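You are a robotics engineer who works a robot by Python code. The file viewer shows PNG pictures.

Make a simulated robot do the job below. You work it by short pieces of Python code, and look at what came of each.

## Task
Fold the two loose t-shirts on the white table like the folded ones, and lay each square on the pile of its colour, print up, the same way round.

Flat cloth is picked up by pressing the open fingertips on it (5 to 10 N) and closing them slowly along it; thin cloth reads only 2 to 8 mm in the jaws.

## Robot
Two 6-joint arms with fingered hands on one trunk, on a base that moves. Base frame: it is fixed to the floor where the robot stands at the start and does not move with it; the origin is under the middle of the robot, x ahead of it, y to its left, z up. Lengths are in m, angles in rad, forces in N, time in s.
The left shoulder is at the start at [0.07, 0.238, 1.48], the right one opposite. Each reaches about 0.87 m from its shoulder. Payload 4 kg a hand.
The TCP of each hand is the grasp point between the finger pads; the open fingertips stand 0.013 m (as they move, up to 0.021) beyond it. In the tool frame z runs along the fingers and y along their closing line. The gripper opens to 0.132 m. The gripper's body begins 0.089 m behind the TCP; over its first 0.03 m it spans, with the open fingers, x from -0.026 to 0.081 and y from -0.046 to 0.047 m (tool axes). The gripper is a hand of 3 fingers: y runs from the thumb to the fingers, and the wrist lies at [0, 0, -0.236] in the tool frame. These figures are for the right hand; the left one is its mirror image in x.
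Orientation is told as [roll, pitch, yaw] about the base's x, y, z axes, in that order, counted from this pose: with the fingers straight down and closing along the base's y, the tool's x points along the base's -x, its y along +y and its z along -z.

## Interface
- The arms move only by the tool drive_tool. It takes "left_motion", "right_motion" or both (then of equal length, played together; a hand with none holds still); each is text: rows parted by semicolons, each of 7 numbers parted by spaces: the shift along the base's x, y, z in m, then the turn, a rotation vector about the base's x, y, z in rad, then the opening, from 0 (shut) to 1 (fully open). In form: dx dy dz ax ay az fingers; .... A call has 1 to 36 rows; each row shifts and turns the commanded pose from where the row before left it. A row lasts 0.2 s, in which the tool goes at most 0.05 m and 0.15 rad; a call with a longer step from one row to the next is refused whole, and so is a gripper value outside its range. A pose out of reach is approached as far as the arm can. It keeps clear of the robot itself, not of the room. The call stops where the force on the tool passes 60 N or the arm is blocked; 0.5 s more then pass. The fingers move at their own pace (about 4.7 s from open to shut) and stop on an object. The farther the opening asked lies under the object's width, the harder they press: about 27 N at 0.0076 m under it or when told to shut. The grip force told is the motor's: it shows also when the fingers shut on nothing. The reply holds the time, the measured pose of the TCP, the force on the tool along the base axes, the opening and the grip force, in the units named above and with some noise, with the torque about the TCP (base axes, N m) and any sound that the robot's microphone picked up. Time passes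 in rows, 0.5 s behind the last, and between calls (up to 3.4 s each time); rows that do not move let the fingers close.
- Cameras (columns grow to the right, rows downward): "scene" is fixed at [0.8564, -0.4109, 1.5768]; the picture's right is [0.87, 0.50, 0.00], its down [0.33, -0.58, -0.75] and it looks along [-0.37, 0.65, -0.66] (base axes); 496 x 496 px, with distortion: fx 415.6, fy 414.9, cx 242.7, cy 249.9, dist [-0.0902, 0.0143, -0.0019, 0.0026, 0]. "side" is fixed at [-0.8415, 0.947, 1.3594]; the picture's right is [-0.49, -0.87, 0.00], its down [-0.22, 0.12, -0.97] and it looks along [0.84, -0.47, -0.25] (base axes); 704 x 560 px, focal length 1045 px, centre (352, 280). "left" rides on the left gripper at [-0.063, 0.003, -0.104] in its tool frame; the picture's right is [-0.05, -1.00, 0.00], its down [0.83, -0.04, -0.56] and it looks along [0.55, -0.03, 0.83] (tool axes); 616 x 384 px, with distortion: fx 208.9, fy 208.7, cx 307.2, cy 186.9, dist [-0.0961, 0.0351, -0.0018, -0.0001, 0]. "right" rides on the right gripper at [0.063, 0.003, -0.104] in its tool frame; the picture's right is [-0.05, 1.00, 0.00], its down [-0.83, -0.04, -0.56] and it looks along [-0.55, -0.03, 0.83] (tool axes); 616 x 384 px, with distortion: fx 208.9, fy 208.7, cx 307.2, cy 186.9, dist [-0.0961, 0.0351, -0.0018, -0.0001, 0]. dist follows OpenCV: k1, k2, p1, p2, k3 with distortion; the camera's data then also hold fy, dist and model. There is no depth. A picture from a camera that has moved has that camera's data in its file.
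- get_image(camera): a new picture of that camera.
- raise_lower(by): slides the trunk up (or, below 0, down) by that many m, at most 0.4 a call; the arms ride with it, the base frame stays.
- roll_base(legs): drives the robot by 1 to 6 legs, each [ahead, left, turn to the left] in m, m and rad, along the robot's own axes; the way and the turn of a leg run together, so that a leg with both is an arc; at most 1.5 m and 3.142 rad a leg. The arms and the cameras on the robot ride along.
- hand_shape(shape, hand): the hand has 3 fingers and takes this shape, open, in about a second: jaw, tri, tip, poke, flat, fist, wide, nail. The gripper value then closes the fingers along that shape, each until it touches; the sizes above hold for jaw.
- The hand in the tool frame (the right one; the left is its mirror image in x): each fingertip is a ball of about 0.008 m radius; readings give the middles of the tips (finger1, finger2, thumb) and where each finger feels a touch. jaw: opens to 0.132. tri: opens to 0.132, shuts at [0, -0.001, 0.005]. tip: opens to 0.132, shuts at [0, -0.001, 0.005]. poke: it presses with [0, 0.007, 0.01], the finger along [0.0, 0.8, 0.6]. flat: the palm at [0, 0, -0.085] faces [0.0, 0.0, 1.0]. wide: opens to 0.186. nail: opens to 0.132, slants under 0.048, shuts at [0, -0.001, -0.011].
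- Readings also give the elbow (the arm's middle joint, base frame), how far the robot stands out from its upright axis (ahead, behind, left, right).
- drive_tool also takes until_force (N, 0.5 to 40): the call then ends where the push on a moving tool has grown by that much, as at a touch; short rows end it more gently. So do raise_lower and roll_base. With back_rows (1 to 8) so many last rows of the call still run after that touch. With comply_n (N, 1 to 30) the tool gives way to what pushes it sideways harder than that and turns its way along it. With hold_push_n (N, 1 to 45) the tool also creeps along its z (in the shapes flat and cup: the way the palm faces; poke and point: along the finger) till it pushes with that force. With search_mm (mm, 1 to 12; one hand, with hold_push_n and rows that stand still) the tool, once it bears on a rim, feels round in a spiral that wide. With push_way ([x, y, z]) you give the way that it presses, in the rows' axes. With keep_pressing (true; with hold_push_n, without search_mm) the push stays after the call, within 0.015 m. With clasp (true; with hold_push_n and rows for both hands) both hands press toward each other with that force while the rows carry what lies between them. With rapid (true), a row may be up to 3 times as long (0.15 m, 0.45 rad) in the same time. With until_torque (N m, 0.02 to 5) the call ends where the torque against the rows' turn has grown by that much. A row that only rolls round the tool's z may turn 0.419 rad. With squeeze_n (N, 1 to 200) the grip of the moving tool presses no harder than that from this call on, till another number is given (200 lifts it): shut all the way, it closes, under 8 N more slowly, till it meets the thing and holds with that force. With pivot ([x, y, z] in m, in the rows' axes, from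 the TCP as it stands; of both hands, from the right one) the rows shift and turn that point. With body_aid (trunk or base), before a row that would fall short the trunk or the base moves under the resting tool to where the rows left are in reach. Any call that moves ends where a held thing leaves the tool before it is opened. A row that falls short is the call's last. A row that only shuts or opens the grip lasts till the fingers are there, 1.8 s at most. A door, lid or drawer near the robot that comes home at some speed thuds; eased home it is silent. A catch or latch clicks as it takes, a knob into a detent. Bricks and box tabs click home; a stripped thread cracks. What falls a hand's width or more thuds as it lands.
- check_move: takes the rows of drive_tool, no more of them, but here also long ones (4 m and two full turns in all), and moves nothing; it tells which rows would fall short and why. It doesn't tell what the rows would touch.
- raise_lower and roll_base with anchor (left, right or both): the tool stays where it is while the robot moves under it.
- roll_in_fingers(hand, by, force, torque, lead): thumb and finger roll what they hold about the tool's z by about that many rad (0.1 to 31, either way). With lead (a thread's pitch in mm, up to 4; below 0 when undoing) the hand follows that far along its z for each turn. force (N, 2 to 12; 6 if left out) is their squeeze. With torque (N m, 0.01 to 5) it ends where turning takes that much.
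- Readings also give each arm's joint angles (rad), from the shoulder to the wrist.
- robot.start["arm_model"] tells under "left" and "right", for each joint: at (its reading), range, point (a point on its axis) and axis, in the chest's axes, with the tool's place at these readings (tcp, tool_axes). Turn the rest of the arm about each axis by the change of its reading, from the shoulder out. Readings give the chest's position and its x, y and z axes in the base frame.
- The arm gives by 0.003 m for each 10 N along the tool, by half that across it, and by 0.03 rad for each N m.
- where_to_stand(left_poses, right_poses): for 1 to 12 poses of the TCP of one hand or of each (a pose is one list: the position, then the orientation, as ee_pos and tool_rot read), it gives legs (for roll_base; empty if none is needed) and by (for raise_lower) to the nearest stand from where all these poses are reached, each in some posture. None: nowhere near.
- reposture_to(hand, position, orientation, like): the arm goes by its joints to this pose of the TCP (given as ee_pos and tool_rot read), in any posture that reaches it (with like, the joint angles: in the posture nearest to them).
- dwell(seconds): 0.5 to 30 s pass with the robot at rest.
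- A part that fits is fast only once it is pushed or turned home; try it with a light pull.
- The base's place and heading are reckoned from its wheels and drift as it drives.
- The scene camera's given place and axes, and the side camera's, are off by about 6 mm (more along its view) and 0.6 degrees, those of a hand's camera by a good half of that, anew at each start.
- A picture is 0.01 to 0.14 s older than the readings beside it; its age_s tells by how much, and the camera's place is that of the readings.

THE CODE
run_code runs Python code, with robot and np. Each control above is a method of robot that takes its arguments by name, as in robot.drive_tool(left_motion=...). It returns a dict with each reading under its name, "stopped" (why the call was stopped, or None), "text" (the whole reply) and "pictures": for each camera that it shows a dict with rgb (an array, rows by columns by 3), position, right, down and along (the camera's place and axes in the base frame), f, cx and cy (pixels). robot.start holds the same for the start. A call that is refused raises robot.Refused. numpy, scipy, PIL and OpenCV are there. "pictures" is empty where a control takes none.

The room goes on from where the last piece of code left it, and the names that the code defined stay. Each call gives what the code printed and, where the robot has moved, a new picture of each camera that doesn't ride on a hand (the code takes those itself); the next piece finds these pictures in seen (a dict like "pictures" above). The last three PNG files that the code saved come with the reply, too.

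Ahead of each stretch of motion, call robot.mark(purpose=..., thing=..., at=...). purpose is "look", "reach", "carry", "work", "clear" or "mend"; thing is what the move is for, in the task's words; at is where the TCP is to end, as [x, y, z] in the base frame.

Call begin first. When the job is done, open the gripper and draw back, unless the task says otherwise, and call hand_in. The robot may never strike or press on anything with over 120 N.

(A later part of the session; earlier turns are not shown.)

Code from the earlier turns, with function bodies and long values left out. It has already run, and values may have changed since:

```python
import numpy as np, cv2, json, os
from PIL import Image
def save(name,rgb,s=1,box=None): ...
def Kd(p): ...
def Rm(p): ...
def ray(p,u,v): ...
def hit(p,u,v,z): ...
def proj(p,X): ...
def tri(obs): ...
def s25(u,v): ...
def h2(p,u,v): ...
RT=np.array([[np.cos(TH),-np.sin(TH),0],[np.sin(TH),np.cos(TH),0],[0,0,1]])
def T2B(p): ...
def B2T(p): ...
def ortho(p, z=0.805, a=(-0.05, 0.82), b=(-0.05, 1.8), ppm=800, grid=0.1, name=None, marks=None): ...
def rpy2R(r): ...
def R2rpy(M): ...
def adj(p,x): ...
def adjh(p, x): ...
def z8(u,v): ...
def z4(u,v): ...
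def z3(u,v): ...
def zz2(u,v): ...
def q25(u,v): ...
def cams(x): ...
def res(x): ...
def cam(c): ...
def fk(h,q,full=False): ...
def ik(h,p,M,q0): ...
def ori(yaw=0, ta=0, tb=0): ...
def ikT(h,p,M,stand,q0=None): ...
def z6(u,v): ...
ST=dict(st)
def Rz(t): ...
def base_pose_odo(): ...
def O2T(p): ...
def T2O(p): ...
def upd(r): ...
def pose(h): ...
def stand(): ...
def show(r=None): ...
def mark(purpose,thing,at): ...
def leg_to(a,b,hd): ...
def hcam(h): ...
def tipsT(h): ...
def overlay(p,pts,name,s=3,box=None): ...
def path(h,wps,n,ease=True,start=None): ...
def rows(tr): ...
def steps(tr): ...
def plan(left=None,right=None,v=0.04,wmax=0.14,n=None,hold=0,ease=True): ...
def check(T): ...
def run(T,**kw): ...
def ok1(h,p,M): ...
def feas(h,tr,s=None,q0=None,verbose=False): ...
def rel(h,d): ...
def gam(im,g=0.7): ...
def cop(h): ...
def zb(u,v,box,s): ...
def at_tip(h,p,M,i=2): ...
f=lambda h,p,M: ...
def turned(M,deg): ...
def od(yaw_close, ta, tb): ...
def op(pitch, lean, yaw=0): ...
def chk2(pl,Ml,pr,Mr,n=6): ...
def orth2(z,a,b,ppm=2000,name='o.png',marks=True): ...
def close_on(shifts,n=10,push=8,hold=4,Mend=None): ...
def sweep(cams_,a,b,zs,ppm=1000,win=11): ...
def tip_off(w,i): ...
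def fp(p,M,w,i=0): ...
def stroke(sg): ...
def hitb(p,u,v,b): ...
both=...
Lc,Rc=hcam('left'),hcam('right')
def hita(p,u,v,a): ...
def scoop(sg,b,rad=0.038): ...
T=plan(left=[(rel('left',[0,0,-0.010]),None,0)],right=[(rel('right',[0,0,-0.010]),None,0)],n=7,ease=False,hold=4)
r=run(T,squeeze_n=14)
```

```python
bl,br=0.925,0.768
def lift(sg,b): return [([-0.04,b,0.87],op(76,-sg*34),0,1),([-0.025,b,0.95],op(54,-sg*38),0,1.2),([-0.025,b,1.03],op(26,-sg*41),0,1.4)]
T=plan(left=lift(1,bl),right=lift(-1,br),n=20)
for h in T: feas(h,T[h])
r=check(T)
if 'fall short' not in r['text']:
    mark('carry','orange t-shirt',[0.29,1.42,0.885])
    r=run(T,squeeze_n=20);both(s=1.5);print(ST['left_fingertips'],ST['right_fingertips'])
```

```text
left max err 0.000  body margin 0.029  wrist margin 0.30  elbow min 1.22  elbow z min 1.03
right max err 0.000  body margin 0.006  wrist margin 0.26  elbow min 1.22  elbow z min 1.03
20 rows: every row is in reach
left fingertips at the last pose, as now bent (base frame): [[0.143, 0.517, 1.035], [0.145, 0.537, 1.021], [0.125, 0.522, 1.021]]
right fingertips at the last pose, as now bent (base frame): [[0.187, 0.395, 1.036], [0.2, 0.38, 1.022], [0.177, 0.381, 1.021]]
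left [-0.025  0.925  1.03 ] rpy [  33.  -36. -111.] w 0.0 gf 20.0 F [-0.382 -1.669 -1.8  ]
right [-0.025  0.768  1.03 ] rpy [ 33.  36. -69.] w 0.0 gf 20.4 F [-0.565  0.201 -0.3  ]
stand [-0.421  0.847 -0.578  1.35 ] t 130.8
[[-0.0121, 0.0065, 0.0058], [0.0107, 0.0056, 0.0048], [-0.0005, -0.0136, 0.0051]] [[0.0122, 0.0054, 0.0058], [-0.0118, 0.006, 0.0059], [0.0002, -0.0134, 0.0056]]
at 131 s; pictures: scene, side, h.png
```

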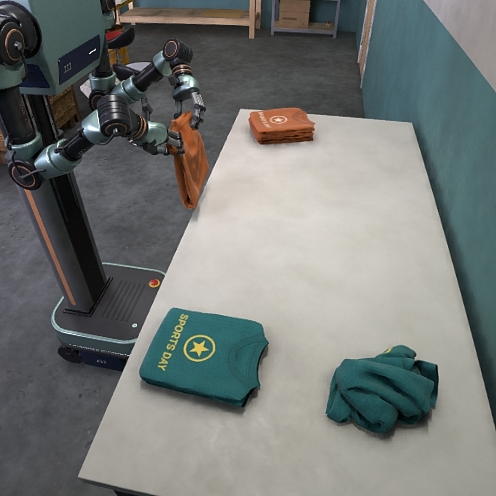

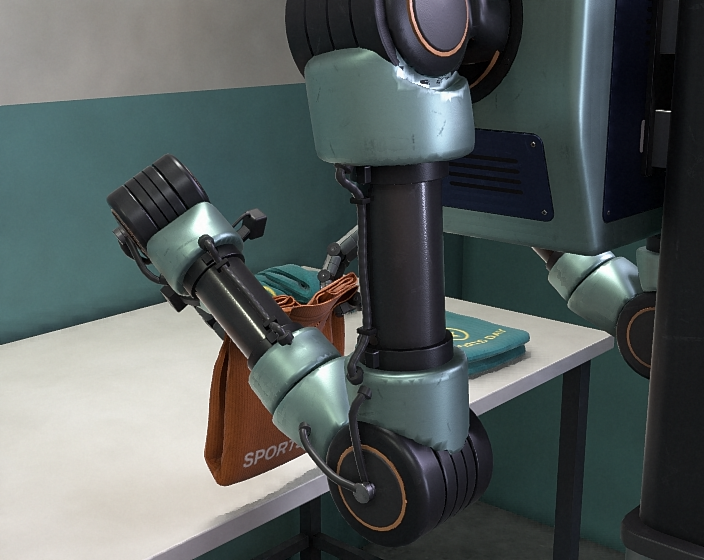

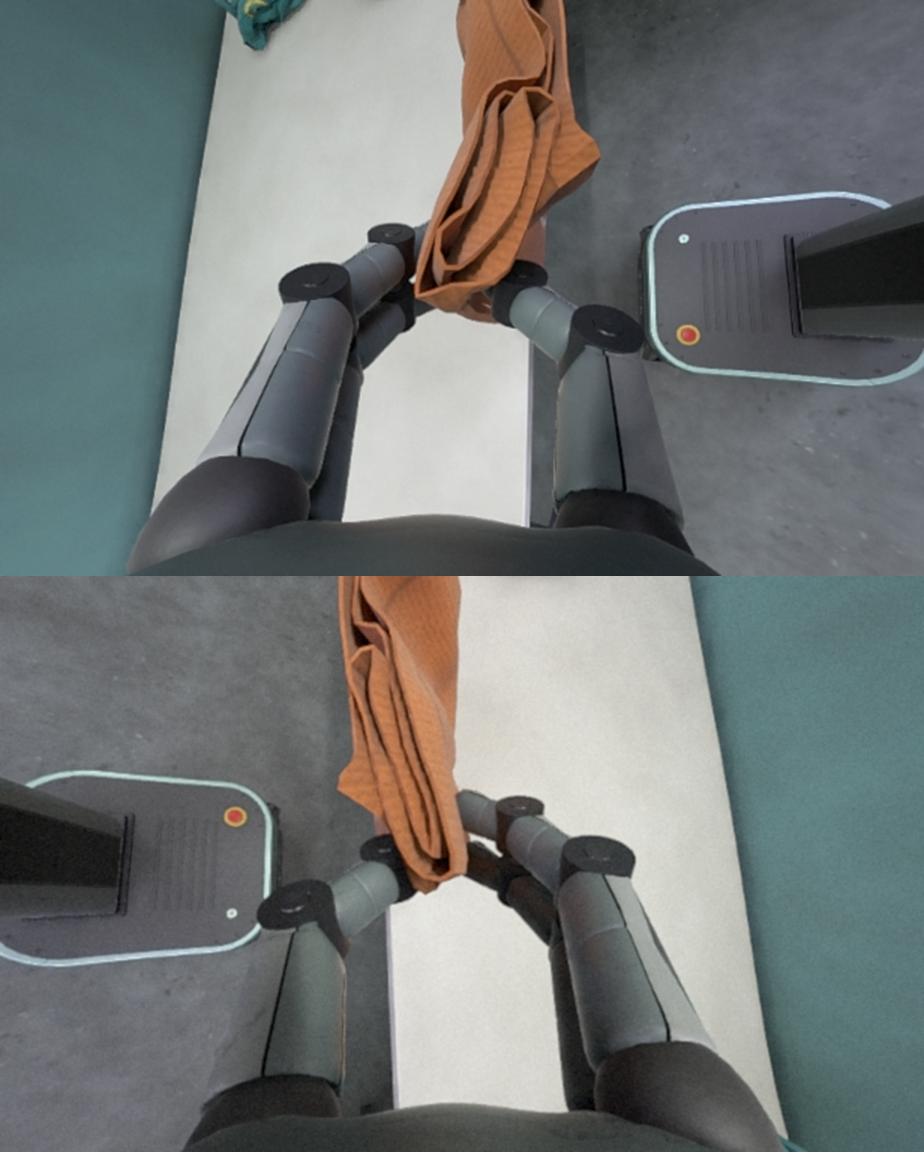

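```python
Sc=cam('scene');print('stool',B2T(hit(Sc,150,137,0.0)),'bin',B2T(hit(Sc,105,112,0)))
r=upd(robot.raise_lower(by=0.07));show(r)
r=upd(robot.roll_base(legs=[leg_to(-0.288,1.221,19)]));show(r)
both(s=2)
save('a.png',gam(cam('scene')['rgb'],0.8),7,(190,20,340,170))
```

```text
stool [-0.998  2.778  0.   ] bin [-1.607  3.211  0.   ]
left [-0.025  0.926  1.099] rpy [  33.  -36. -111.] w 0.0 gf 20.4 F [-0.355 -1.891 -1.7  ]
right [-0.025  0.769  1.099] rpy [ 33.  36. -69.] w 0.0 gf 20.2 F [-0.316  0.006 -0.4  ]
stand [-0.421  0.847 -0.578  1.42 ] t 133.2
left [0.052 1.433 1.099] rpy [ 33. -36. -91.] w 0.0 gf 19.9 F [ 0.123 -1.742 -1.7  ]
right [0.105 1.285 1.099] rpy [ 33.  36. -49.] w 0.0 gf 19.9 F [-0.249  0.195 -0.5  ]
stand [-0.295  1.222 19.705  1.42 ] t 136.4
at 137 s; pictures: scene, side, h.png, a.png
```

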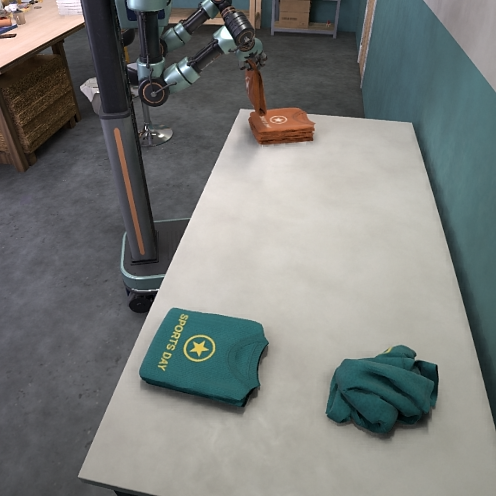

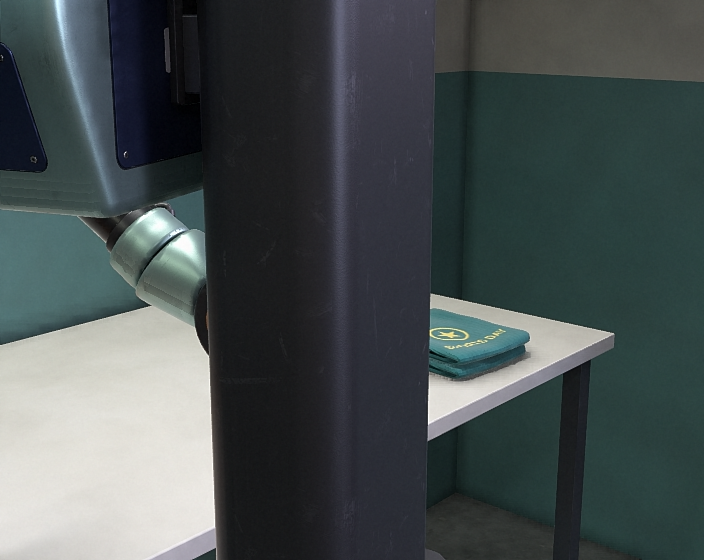

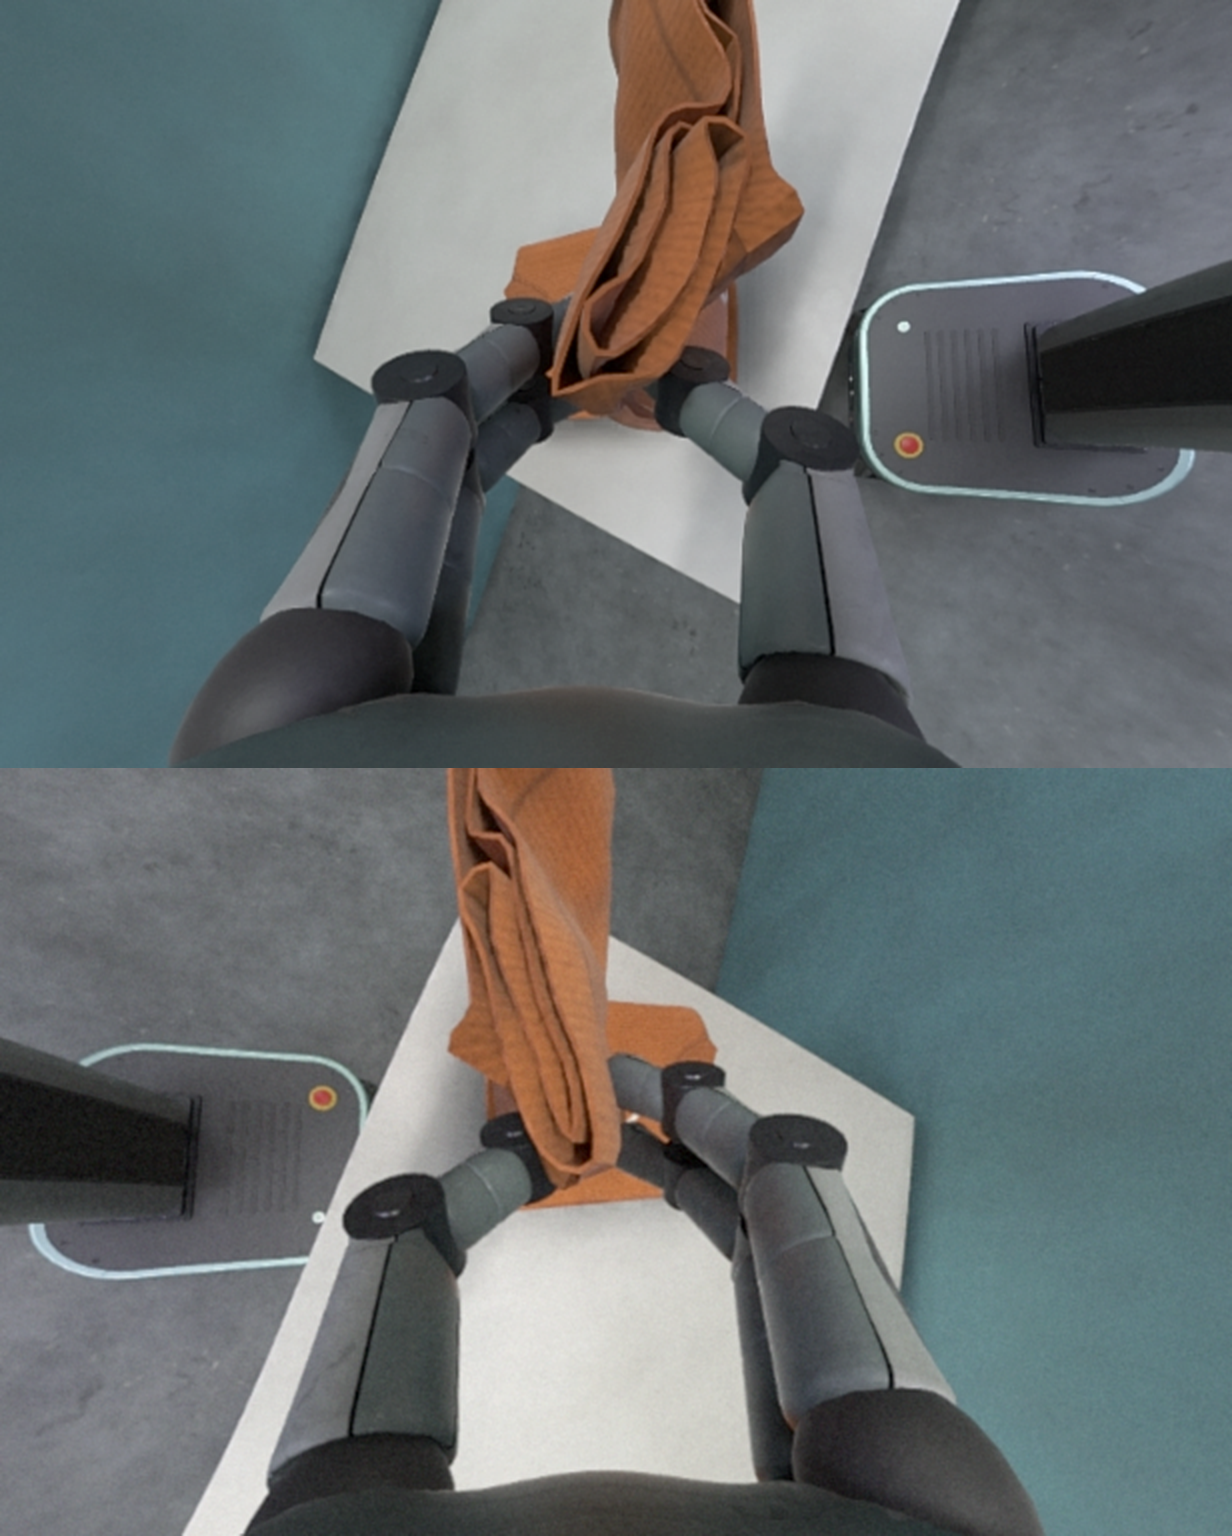

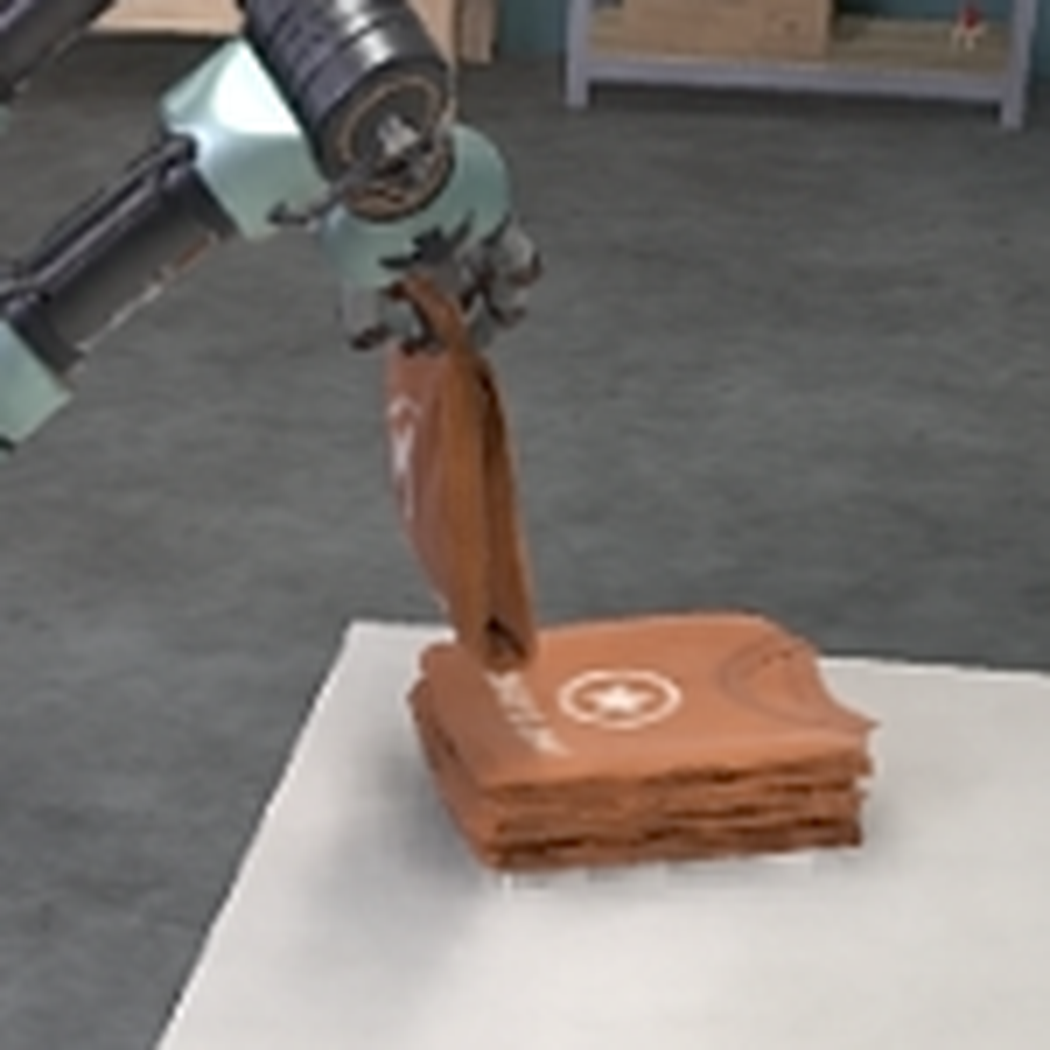

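```python
def orthoF(p,z,org,hd,s=(-0.08,0.3),l=(-0.16,0.16),ppm=2000,grid=0.05,marks=None):
    A=np.arange(s[1],s[0],-1/ppm);Bv=np.arange(l[1],l[0],-1/ppm);bb,aa=np.meshgrid(Bv,A)
    X=np.stack([aa.ravel(),bb.ravel(),np.full(aa.size,z)],1)@Rz(np.radians(hd)).T+[org[0],org[1],0]
    uv=proj(p,T2B(X)).astype(np.float32)
    im=cv2.remap(np.ascontiguousarray(p['rgb']).astype(np.uint8),uv[:,0].reshape(aa.shape),uv[:,1].reshape(aa.shape),cv2.INTER_CUBIC)
    ov=im.copy()
    for g in np.arange(np.ceil(s[0]/grid)*grid,s[1],grid):
        y=int(round((s[1]-g)*ppm));cv2.line(ov,(0,y),(im.shape[1],y),(0,0,255),1);cv2.putText(ov,'%.2f'%g,(2,y-2),0,0.45,(0,0,255),1)
    for g in np.arange(np.ceil(l[0]/grid)*grid,l[1],grid):
        x=int(round((l[1]-g)*ppm));cv2.line(ov,(x,0),(x,im.shape[0]),(0,0,255),1);cv2.putText(ov,'%.2f'%g,(x+2,12),0,0.45,(0,0,255),1)
    return cv2.addWeighted(ov,0.55,im,0.45,0)
Lc,Rc,Sc=hcam('left'),hcam('right'),cam('scene')
PO,PH=(0.092,1.352),19
Image.fromarray(np.hstack([orthoF(p,0.854,PO,PH,ppm=1700) for p in(Lc,Rc,Sc)])).save('a.png')
for n,(p,uv) in {'FL corner L':(Lc,(313,358)),'FL corner R':(Rc,(914,1117-768)),'near L1':(Lc,(958,2)),'near L2':(Lc,(818,403)),'near R1':(Rc,(457,922-768)),'near R2':(Rc,(185,1533-768)),'left L':(Lc,(738,602)),'left R':(Rc,(612,936-768))}.items(): print(n,B2T(hit(p,*zz2(*uv),0.8)))
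print('shoulder R corner',B2T(tri([(Lc,*zz2(520,247)),(Sc,*zb(860,738,(190,20),7))])[0]))
```

```text
FL corner L [0.741 1.608 0.8  ]
FL corner R [0.744 1.606 0.8  ]
near L1 [-0.004  1.013  0.8  ]
near L2 [-0.009  1.403  0.8  ]
near R1 [-0.01   1.521  0.8  ]
near R2 [-0.003  0.983  0.8  ]
left L [-0.009  1.601  0.8  ]
left R [0.147 1.601 0.8  ]
shoulder R corner [0.328 1.35  0.858]
at 137 s; pictures: a.png
```

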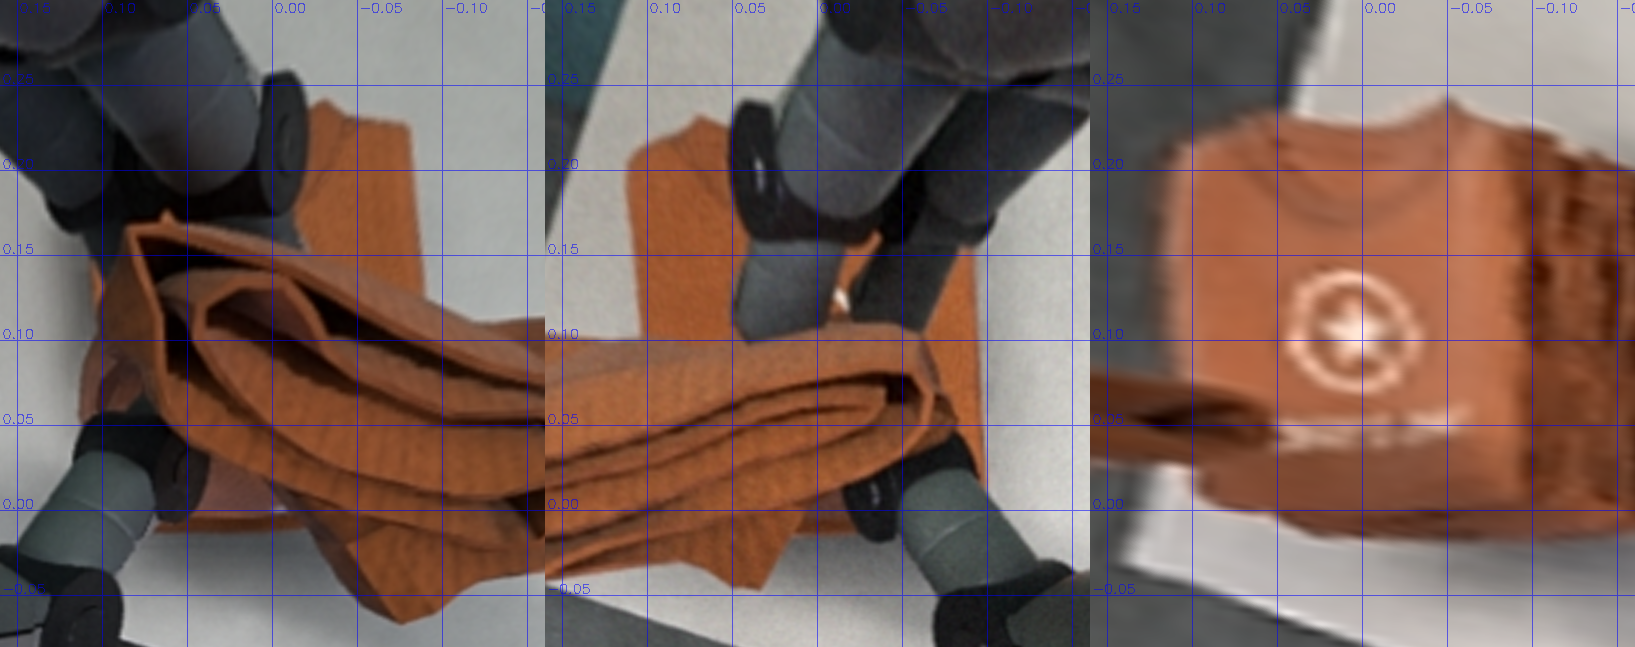

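```python
PO=np.array([0.092,1.352,0])+Rz(np.radians(19))@np.array([0,0.0,0]);PH=22
def PF(s,l,z): return PO+Rz(np.radians(PH))@np.array([s,l,z])
HW=0.0785
def lay(sg,W): return [(PF(s,sg*HW+0.001,z),op(p,-sg*ln,PH),0,t) for s,z,p,ln,t in W]
W=[(-0.036,1.078,15,42,1),(-0.03,1.056,13,41,0.7),(0.035,1.045,8,39,1.2),(0.10,1.018,3,36,1.3)]
T=plan(left=lay(1,W),right=lay(-1,W),n=20)
for h in T: feas(h,T[h])
r=check(T)
s=stand()
W2=[(0.10,0.948,3,36,1),(0.155,0.925,-5,33,1),(0.192,0.885,-10,30,1)]
feas('left',[x[:3] for x in lay(1,W2)],s=(s[0],s[1],s[2],1.35),verbose=True)
if 'fall short' not in r['text']:
    r=run(T);both(s=1.5);save('a.png',gam(cam('scene')['rgb'],0.8),8,(220,40,350,160))
```

```text
left max err 0.000  body margin 0.063  wrist margin 0.16  elbow min 1.66  elbow z min 1.10
right max err 0.000  body margin 0.080  wrist margin 0.13  elbow min 1.59  elbow z min 1.10
20 rows: every row is in reach
left fingertips at the last pose, as now bent (base frame): [[0.137, 1.089, 1.021], [0.124, 1.104, 1.008], [0.115, 1.083, 1.014]]
right fingertips at the last pose, as now bent (base frame): [[0.223, 0.991, 1.021], [0.237, 0.977, 1.008], [0.216, 0.97, 1.014]]
left [0.155 1.463 0.948] [ 0.28  -0.069  0.     1.662  0.577 -1.809  0.218] 0.0 0.09
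left [0.206 1.484 0.925] [ 0.536 -0.064  0.     1.224  0.538 -1.77   0.207] 0.0 0.151
left [0.24  1.498 0.885] [ 0.799 -0.064  0.     0.663  0.493 -1.585  0.112] 0.0 0.184
left max err 0.000  body margin 0.090  wrist margin 0.19  elbow min 0.66  elbow z min 1.05
left [0.155 1.463 1.019] rpy [  4. -36. -70.] w 0.0 gf 20.1 F [ 0.156 -1.648 -1.2  ]
right [0.213 1.316 1.018] rpy [  4.  36. -66.] w 0.0 gf 20.1 F [-0.41  0.04 -0.4 ]
stand [-0.295  1.222 19.705  1.42 ] t 142.2
at 143 s; pictures: scene, side, h.png, a.png
```

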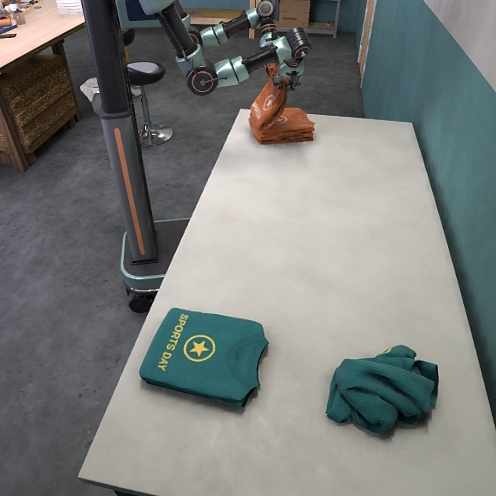

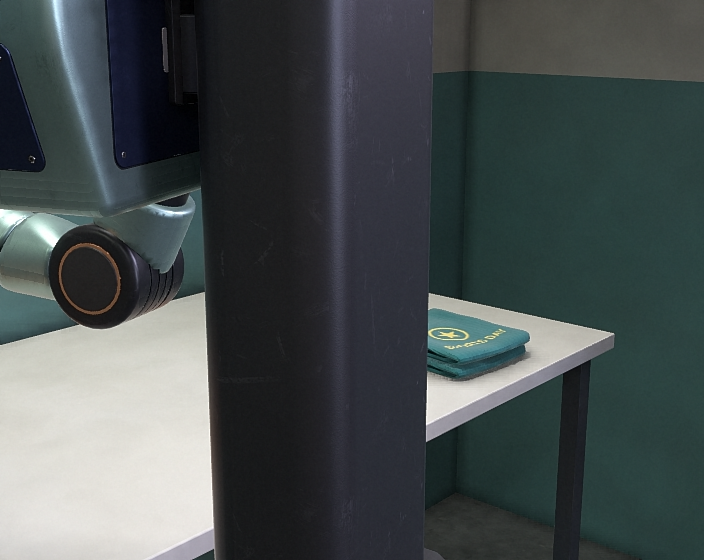

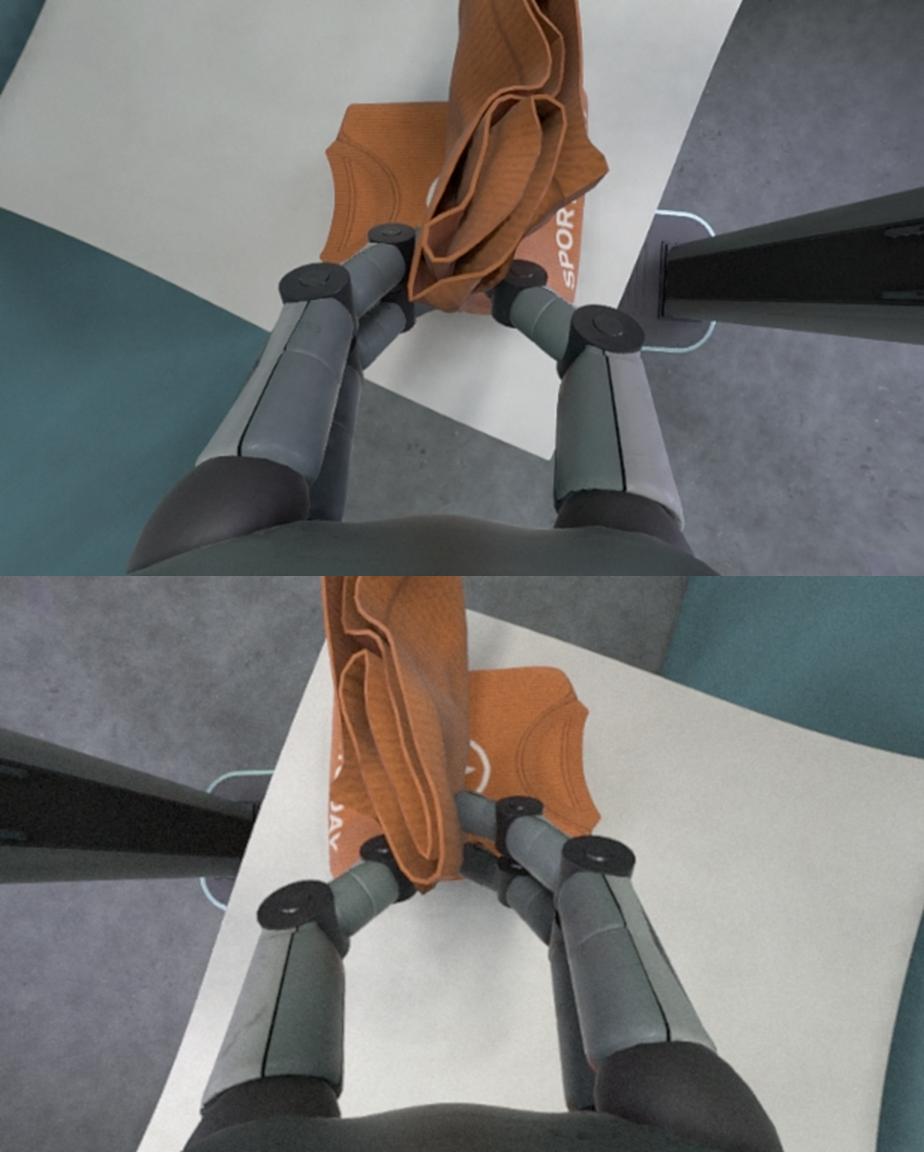

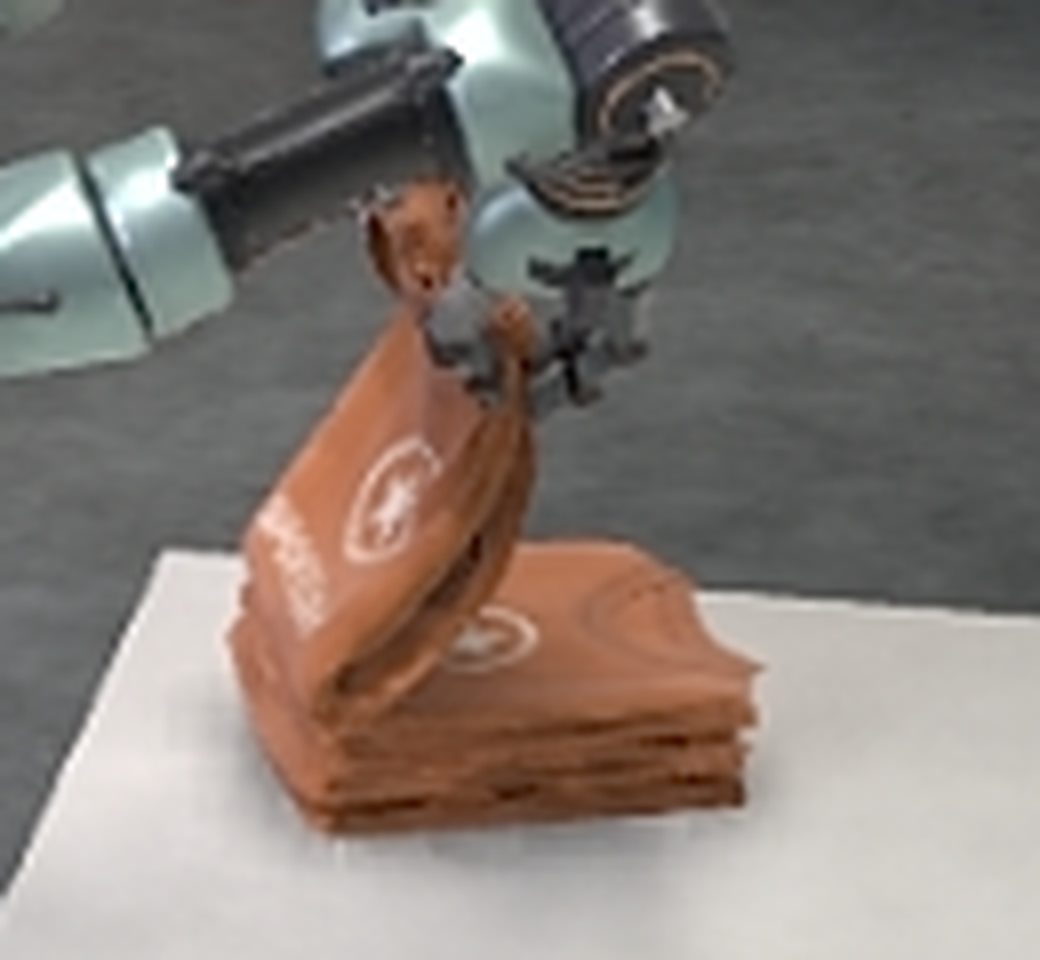

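```python
Lc,Rc,Sc=hcam('left'),hcam('right'),cam('scene')
Image.fromarray(np.hstack([orthoF(p,0.857,PO,PH,ppm=2200,s=(-0.05,0.28),l=(-0.14,0.14)) for p in(Lc,Rc)])).save('a.png')
```

```text
at 143 s; pictures: a.png
```

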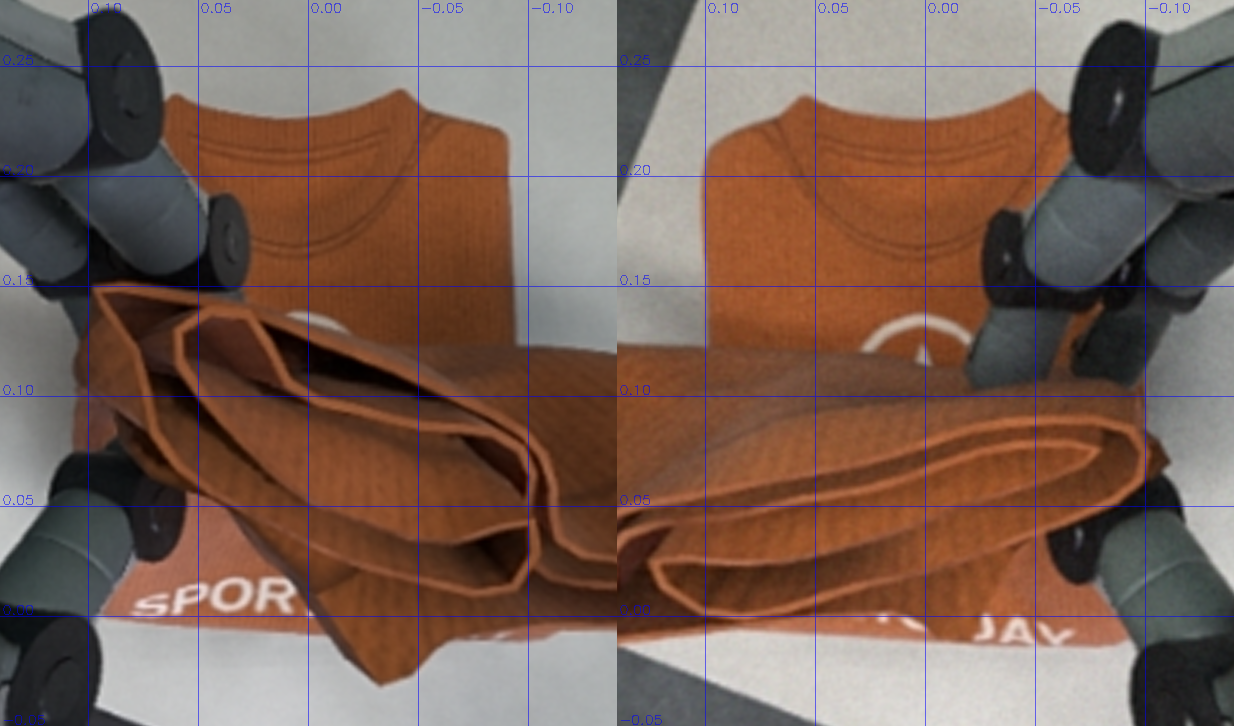

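```python
r=upd(robot.raise_lower(by=-0.06));show(r)
def lay(sg,W,l0=0.004): return [(PF(s,sg*HW+l0,z),op(p,-sg*ln,PH),0,t) for s,z,p,ln,t in W]
W2=[(0.152,0.932,-4,33,1),(0.19,0.888,-10,30,1)]
T=plan(left=lay(1,W2),right=lay(-1,W2),n=12)
for h in T: feas(h,T[h])
r=check(T)
if 'fall short' not in r['text']:
    r=run(T);both(s=1.5);save('b.png',gam(cam('scene')['rgb'],0.8),9,(230,60,350,160))
    Lc,Rc,Sc=hcam('left'),hcam('right'),cam('scene')
    Image.fromarray(np.hstack([orthoF(p,0.875,PO,PH,ppm=1800,s=(-0.05,0.28),l=(-0.14,0.14)) for p in(Lc,Rc,Sc)])).save('a.png')
```

```text
left [0.155 1.462 0.959] rpy [  4. -36. -70.] w 0.0 gf 19.8 F [-0.039 -1.897 -1.1  ]
right [0.213 1.316 0.959] rpy [  4.  36. -66.] w 0.0 gf 20.3 F [-0.666 -0.081  0.1  ]
stand [-0.295  1.222 19.705  1.36 ] t 143.9
left max err 0.000  body margin 0.087  wrist margin 0.19  elbow min 0.65  elbow z min 1.06
right max err 0.000  body margin 0.118  wrist margin 0.16  elbow min 0.36  elbow z min 1.07
12 rows: every row is in reach
left fingertips at the last pose, as now bent (base frame): [[0.202, 1.152, 0.888], [0.186, 1.166, 0.877], [0.179, 1.146, 0.886]]
right fingertips at the last pose, as now bent (base frame): [[0.289, 1.054, 0.889], [0.301, 1.038, 0.877], [0.281, 1.033, 0.886]]
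left [0.238 1.5   0.888] rpy [-12. -30. -62.] w 0.0 gf 19.6 F [-0.832 -2.039  0.8  ]
right [0.297 1.354 0.887] rpy [-12.  29. -74.] w 0.0 gf 19.8 F [-0.121  0.256  1.3  ]
stand [-0.295  1.222 19.705  1.36 ] t 147.3
at 150 s; pictures: scene, side, h.png, b.png, a.png
```

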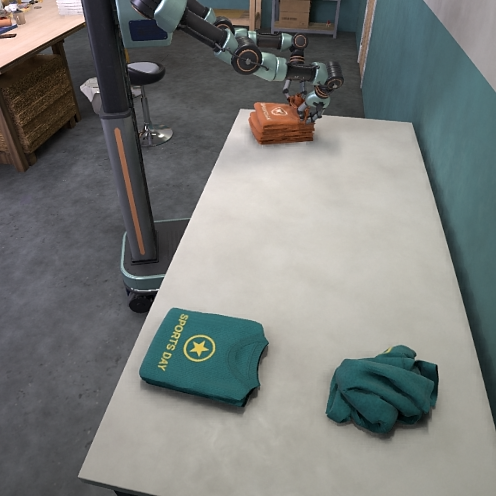

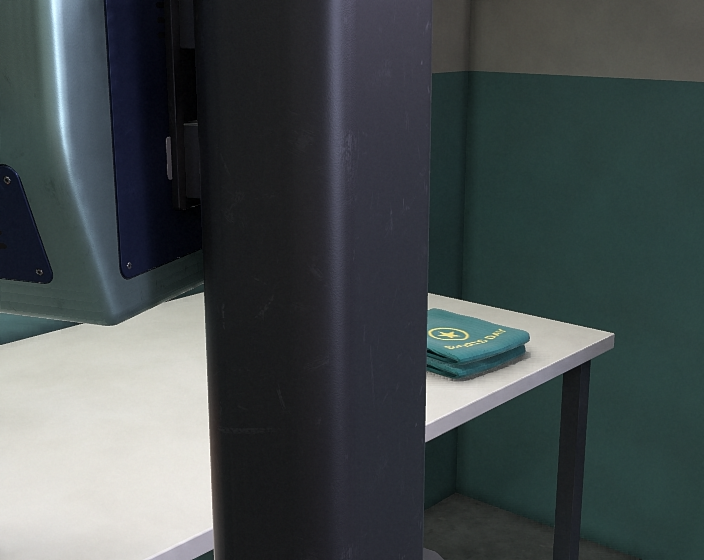

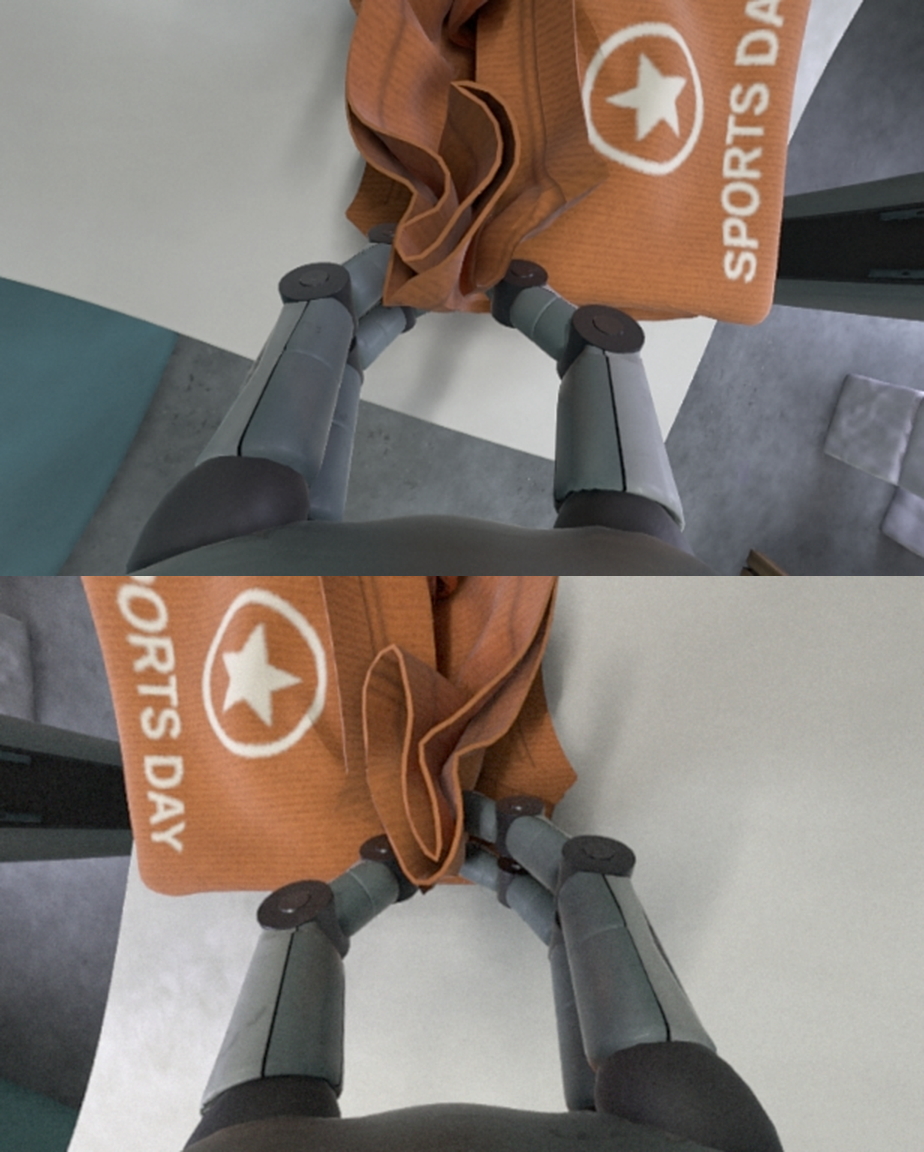

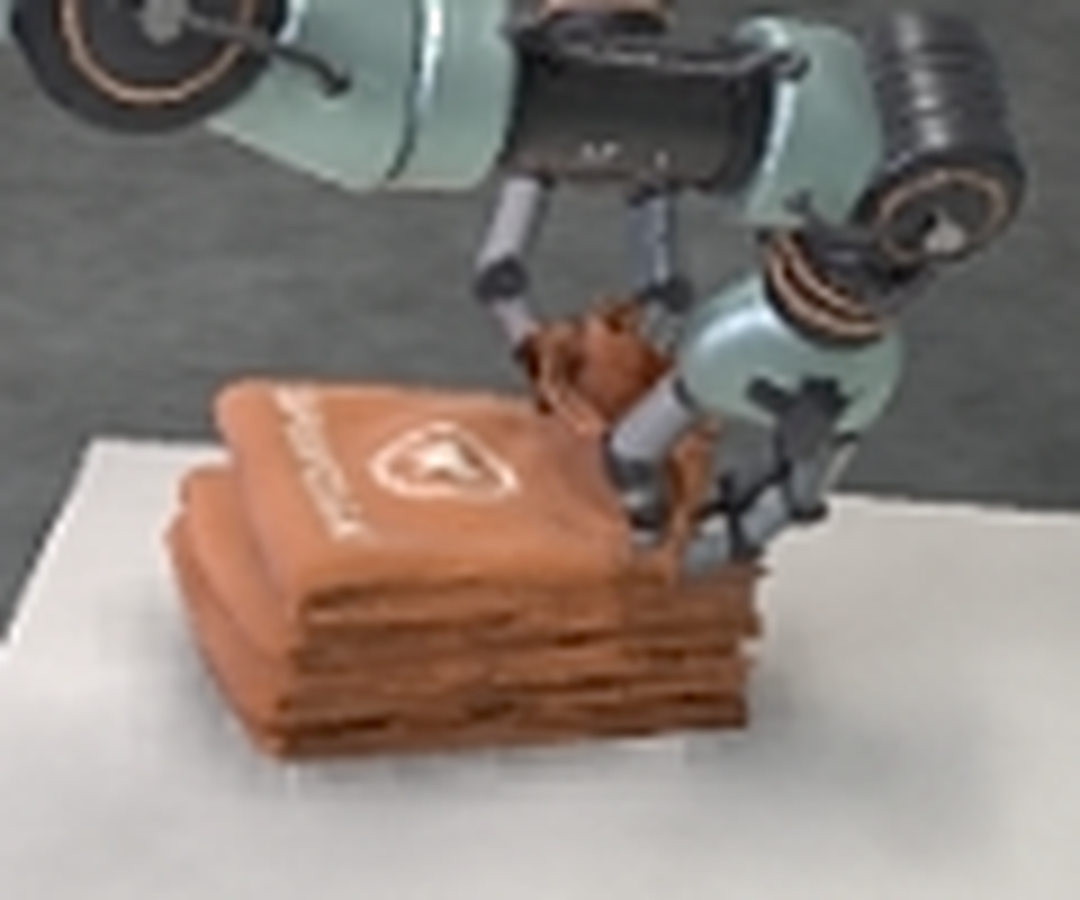

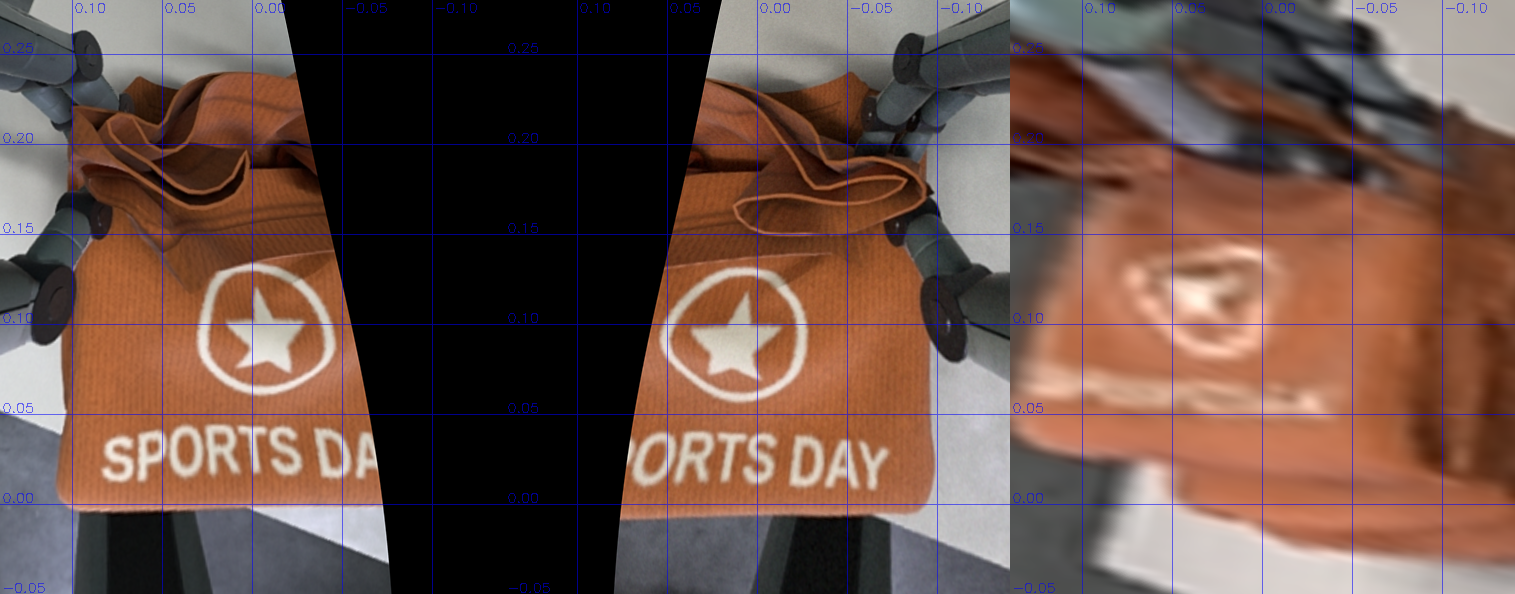

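```python
mark('mend','orange t-shirt',PF(0.17,0,0.89))
r=upd(robot.raise_lower(by=0.05));show(r)
HW=0.080
W=[(0.12,1.0,0,35,1),(0.04,1.058,8,39,1),(-0.048,1.078,15,43,1)]
T=plan(left=lay(1,W,0.002),right=lay(-1,W,0.002),n=16)
for h in T: feas(h,T[h])
r=check(T)
if 'fall short' not in r['text']:
    r=run(T);save('b.png',gam(cam('scene')['rgb'],0.8),8,(215,40,345,160))
    Lc,Rc,Sc=hcam('left'),hcam('right'),cam('scene')
    Image.fromarray(np.hstack([orthoF(p,0.865,PO,PH,ppm=1800,s=(-0.08,0.28),l=(-0.14,0.14)) for p in(Lc,Rc,Sc)])).save('a.png')
```

```text
left [0.238 1.5   0.936] rpy [-11. -30. -62.] w 0.0 gf 19.9 F [ 0.001 -1.487 -0.8  ]
right [0.297 1.355 0.936] rpy [-12.  29. -74.] w 0.0 gf 20.2 F [-0.35  -0.088 -0.2  ]
stand [-0.295  1.222 19.705  1.409] t 151.5
left max err 0.000  body margin 0.094  wrist margin 0.10  elbow min 0.64  elbow z min 1.09
right max err 0.000  body margin 0.115  wrist margin 0.08  elbow min 0.27  elbow z min 1.09
16 rows: every row is in reach
left fingertips at the last pose, as now bent (base frame): [[0.022, 0.992, 1.085], [0.013, 1.009, 1.07], [0.003, 0.988, 1.073]]
right fingertips at the last pose, as now bent (base frame): [[0.111, 0.891, 1.085], [0.127, 0.881, 1.07], [0.105, 0.874, 1.072]]
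left [0.015 1.41  1.08 ] rpy [ 20. -41. -81.] w 0.0 gf 19.5 F [ 0.311 -1.809 -1.4  ]
right [0.074 1.261 1.08 ] rpy [ 20.  42. -54.] w 0.0 gf 20.3 F [-0.599  0.107  0.1  ]
stand [-0.295  1.222 19.705  1.409] t 155.7
at 157 s; pictures: scene, side, b.png, a.png
```

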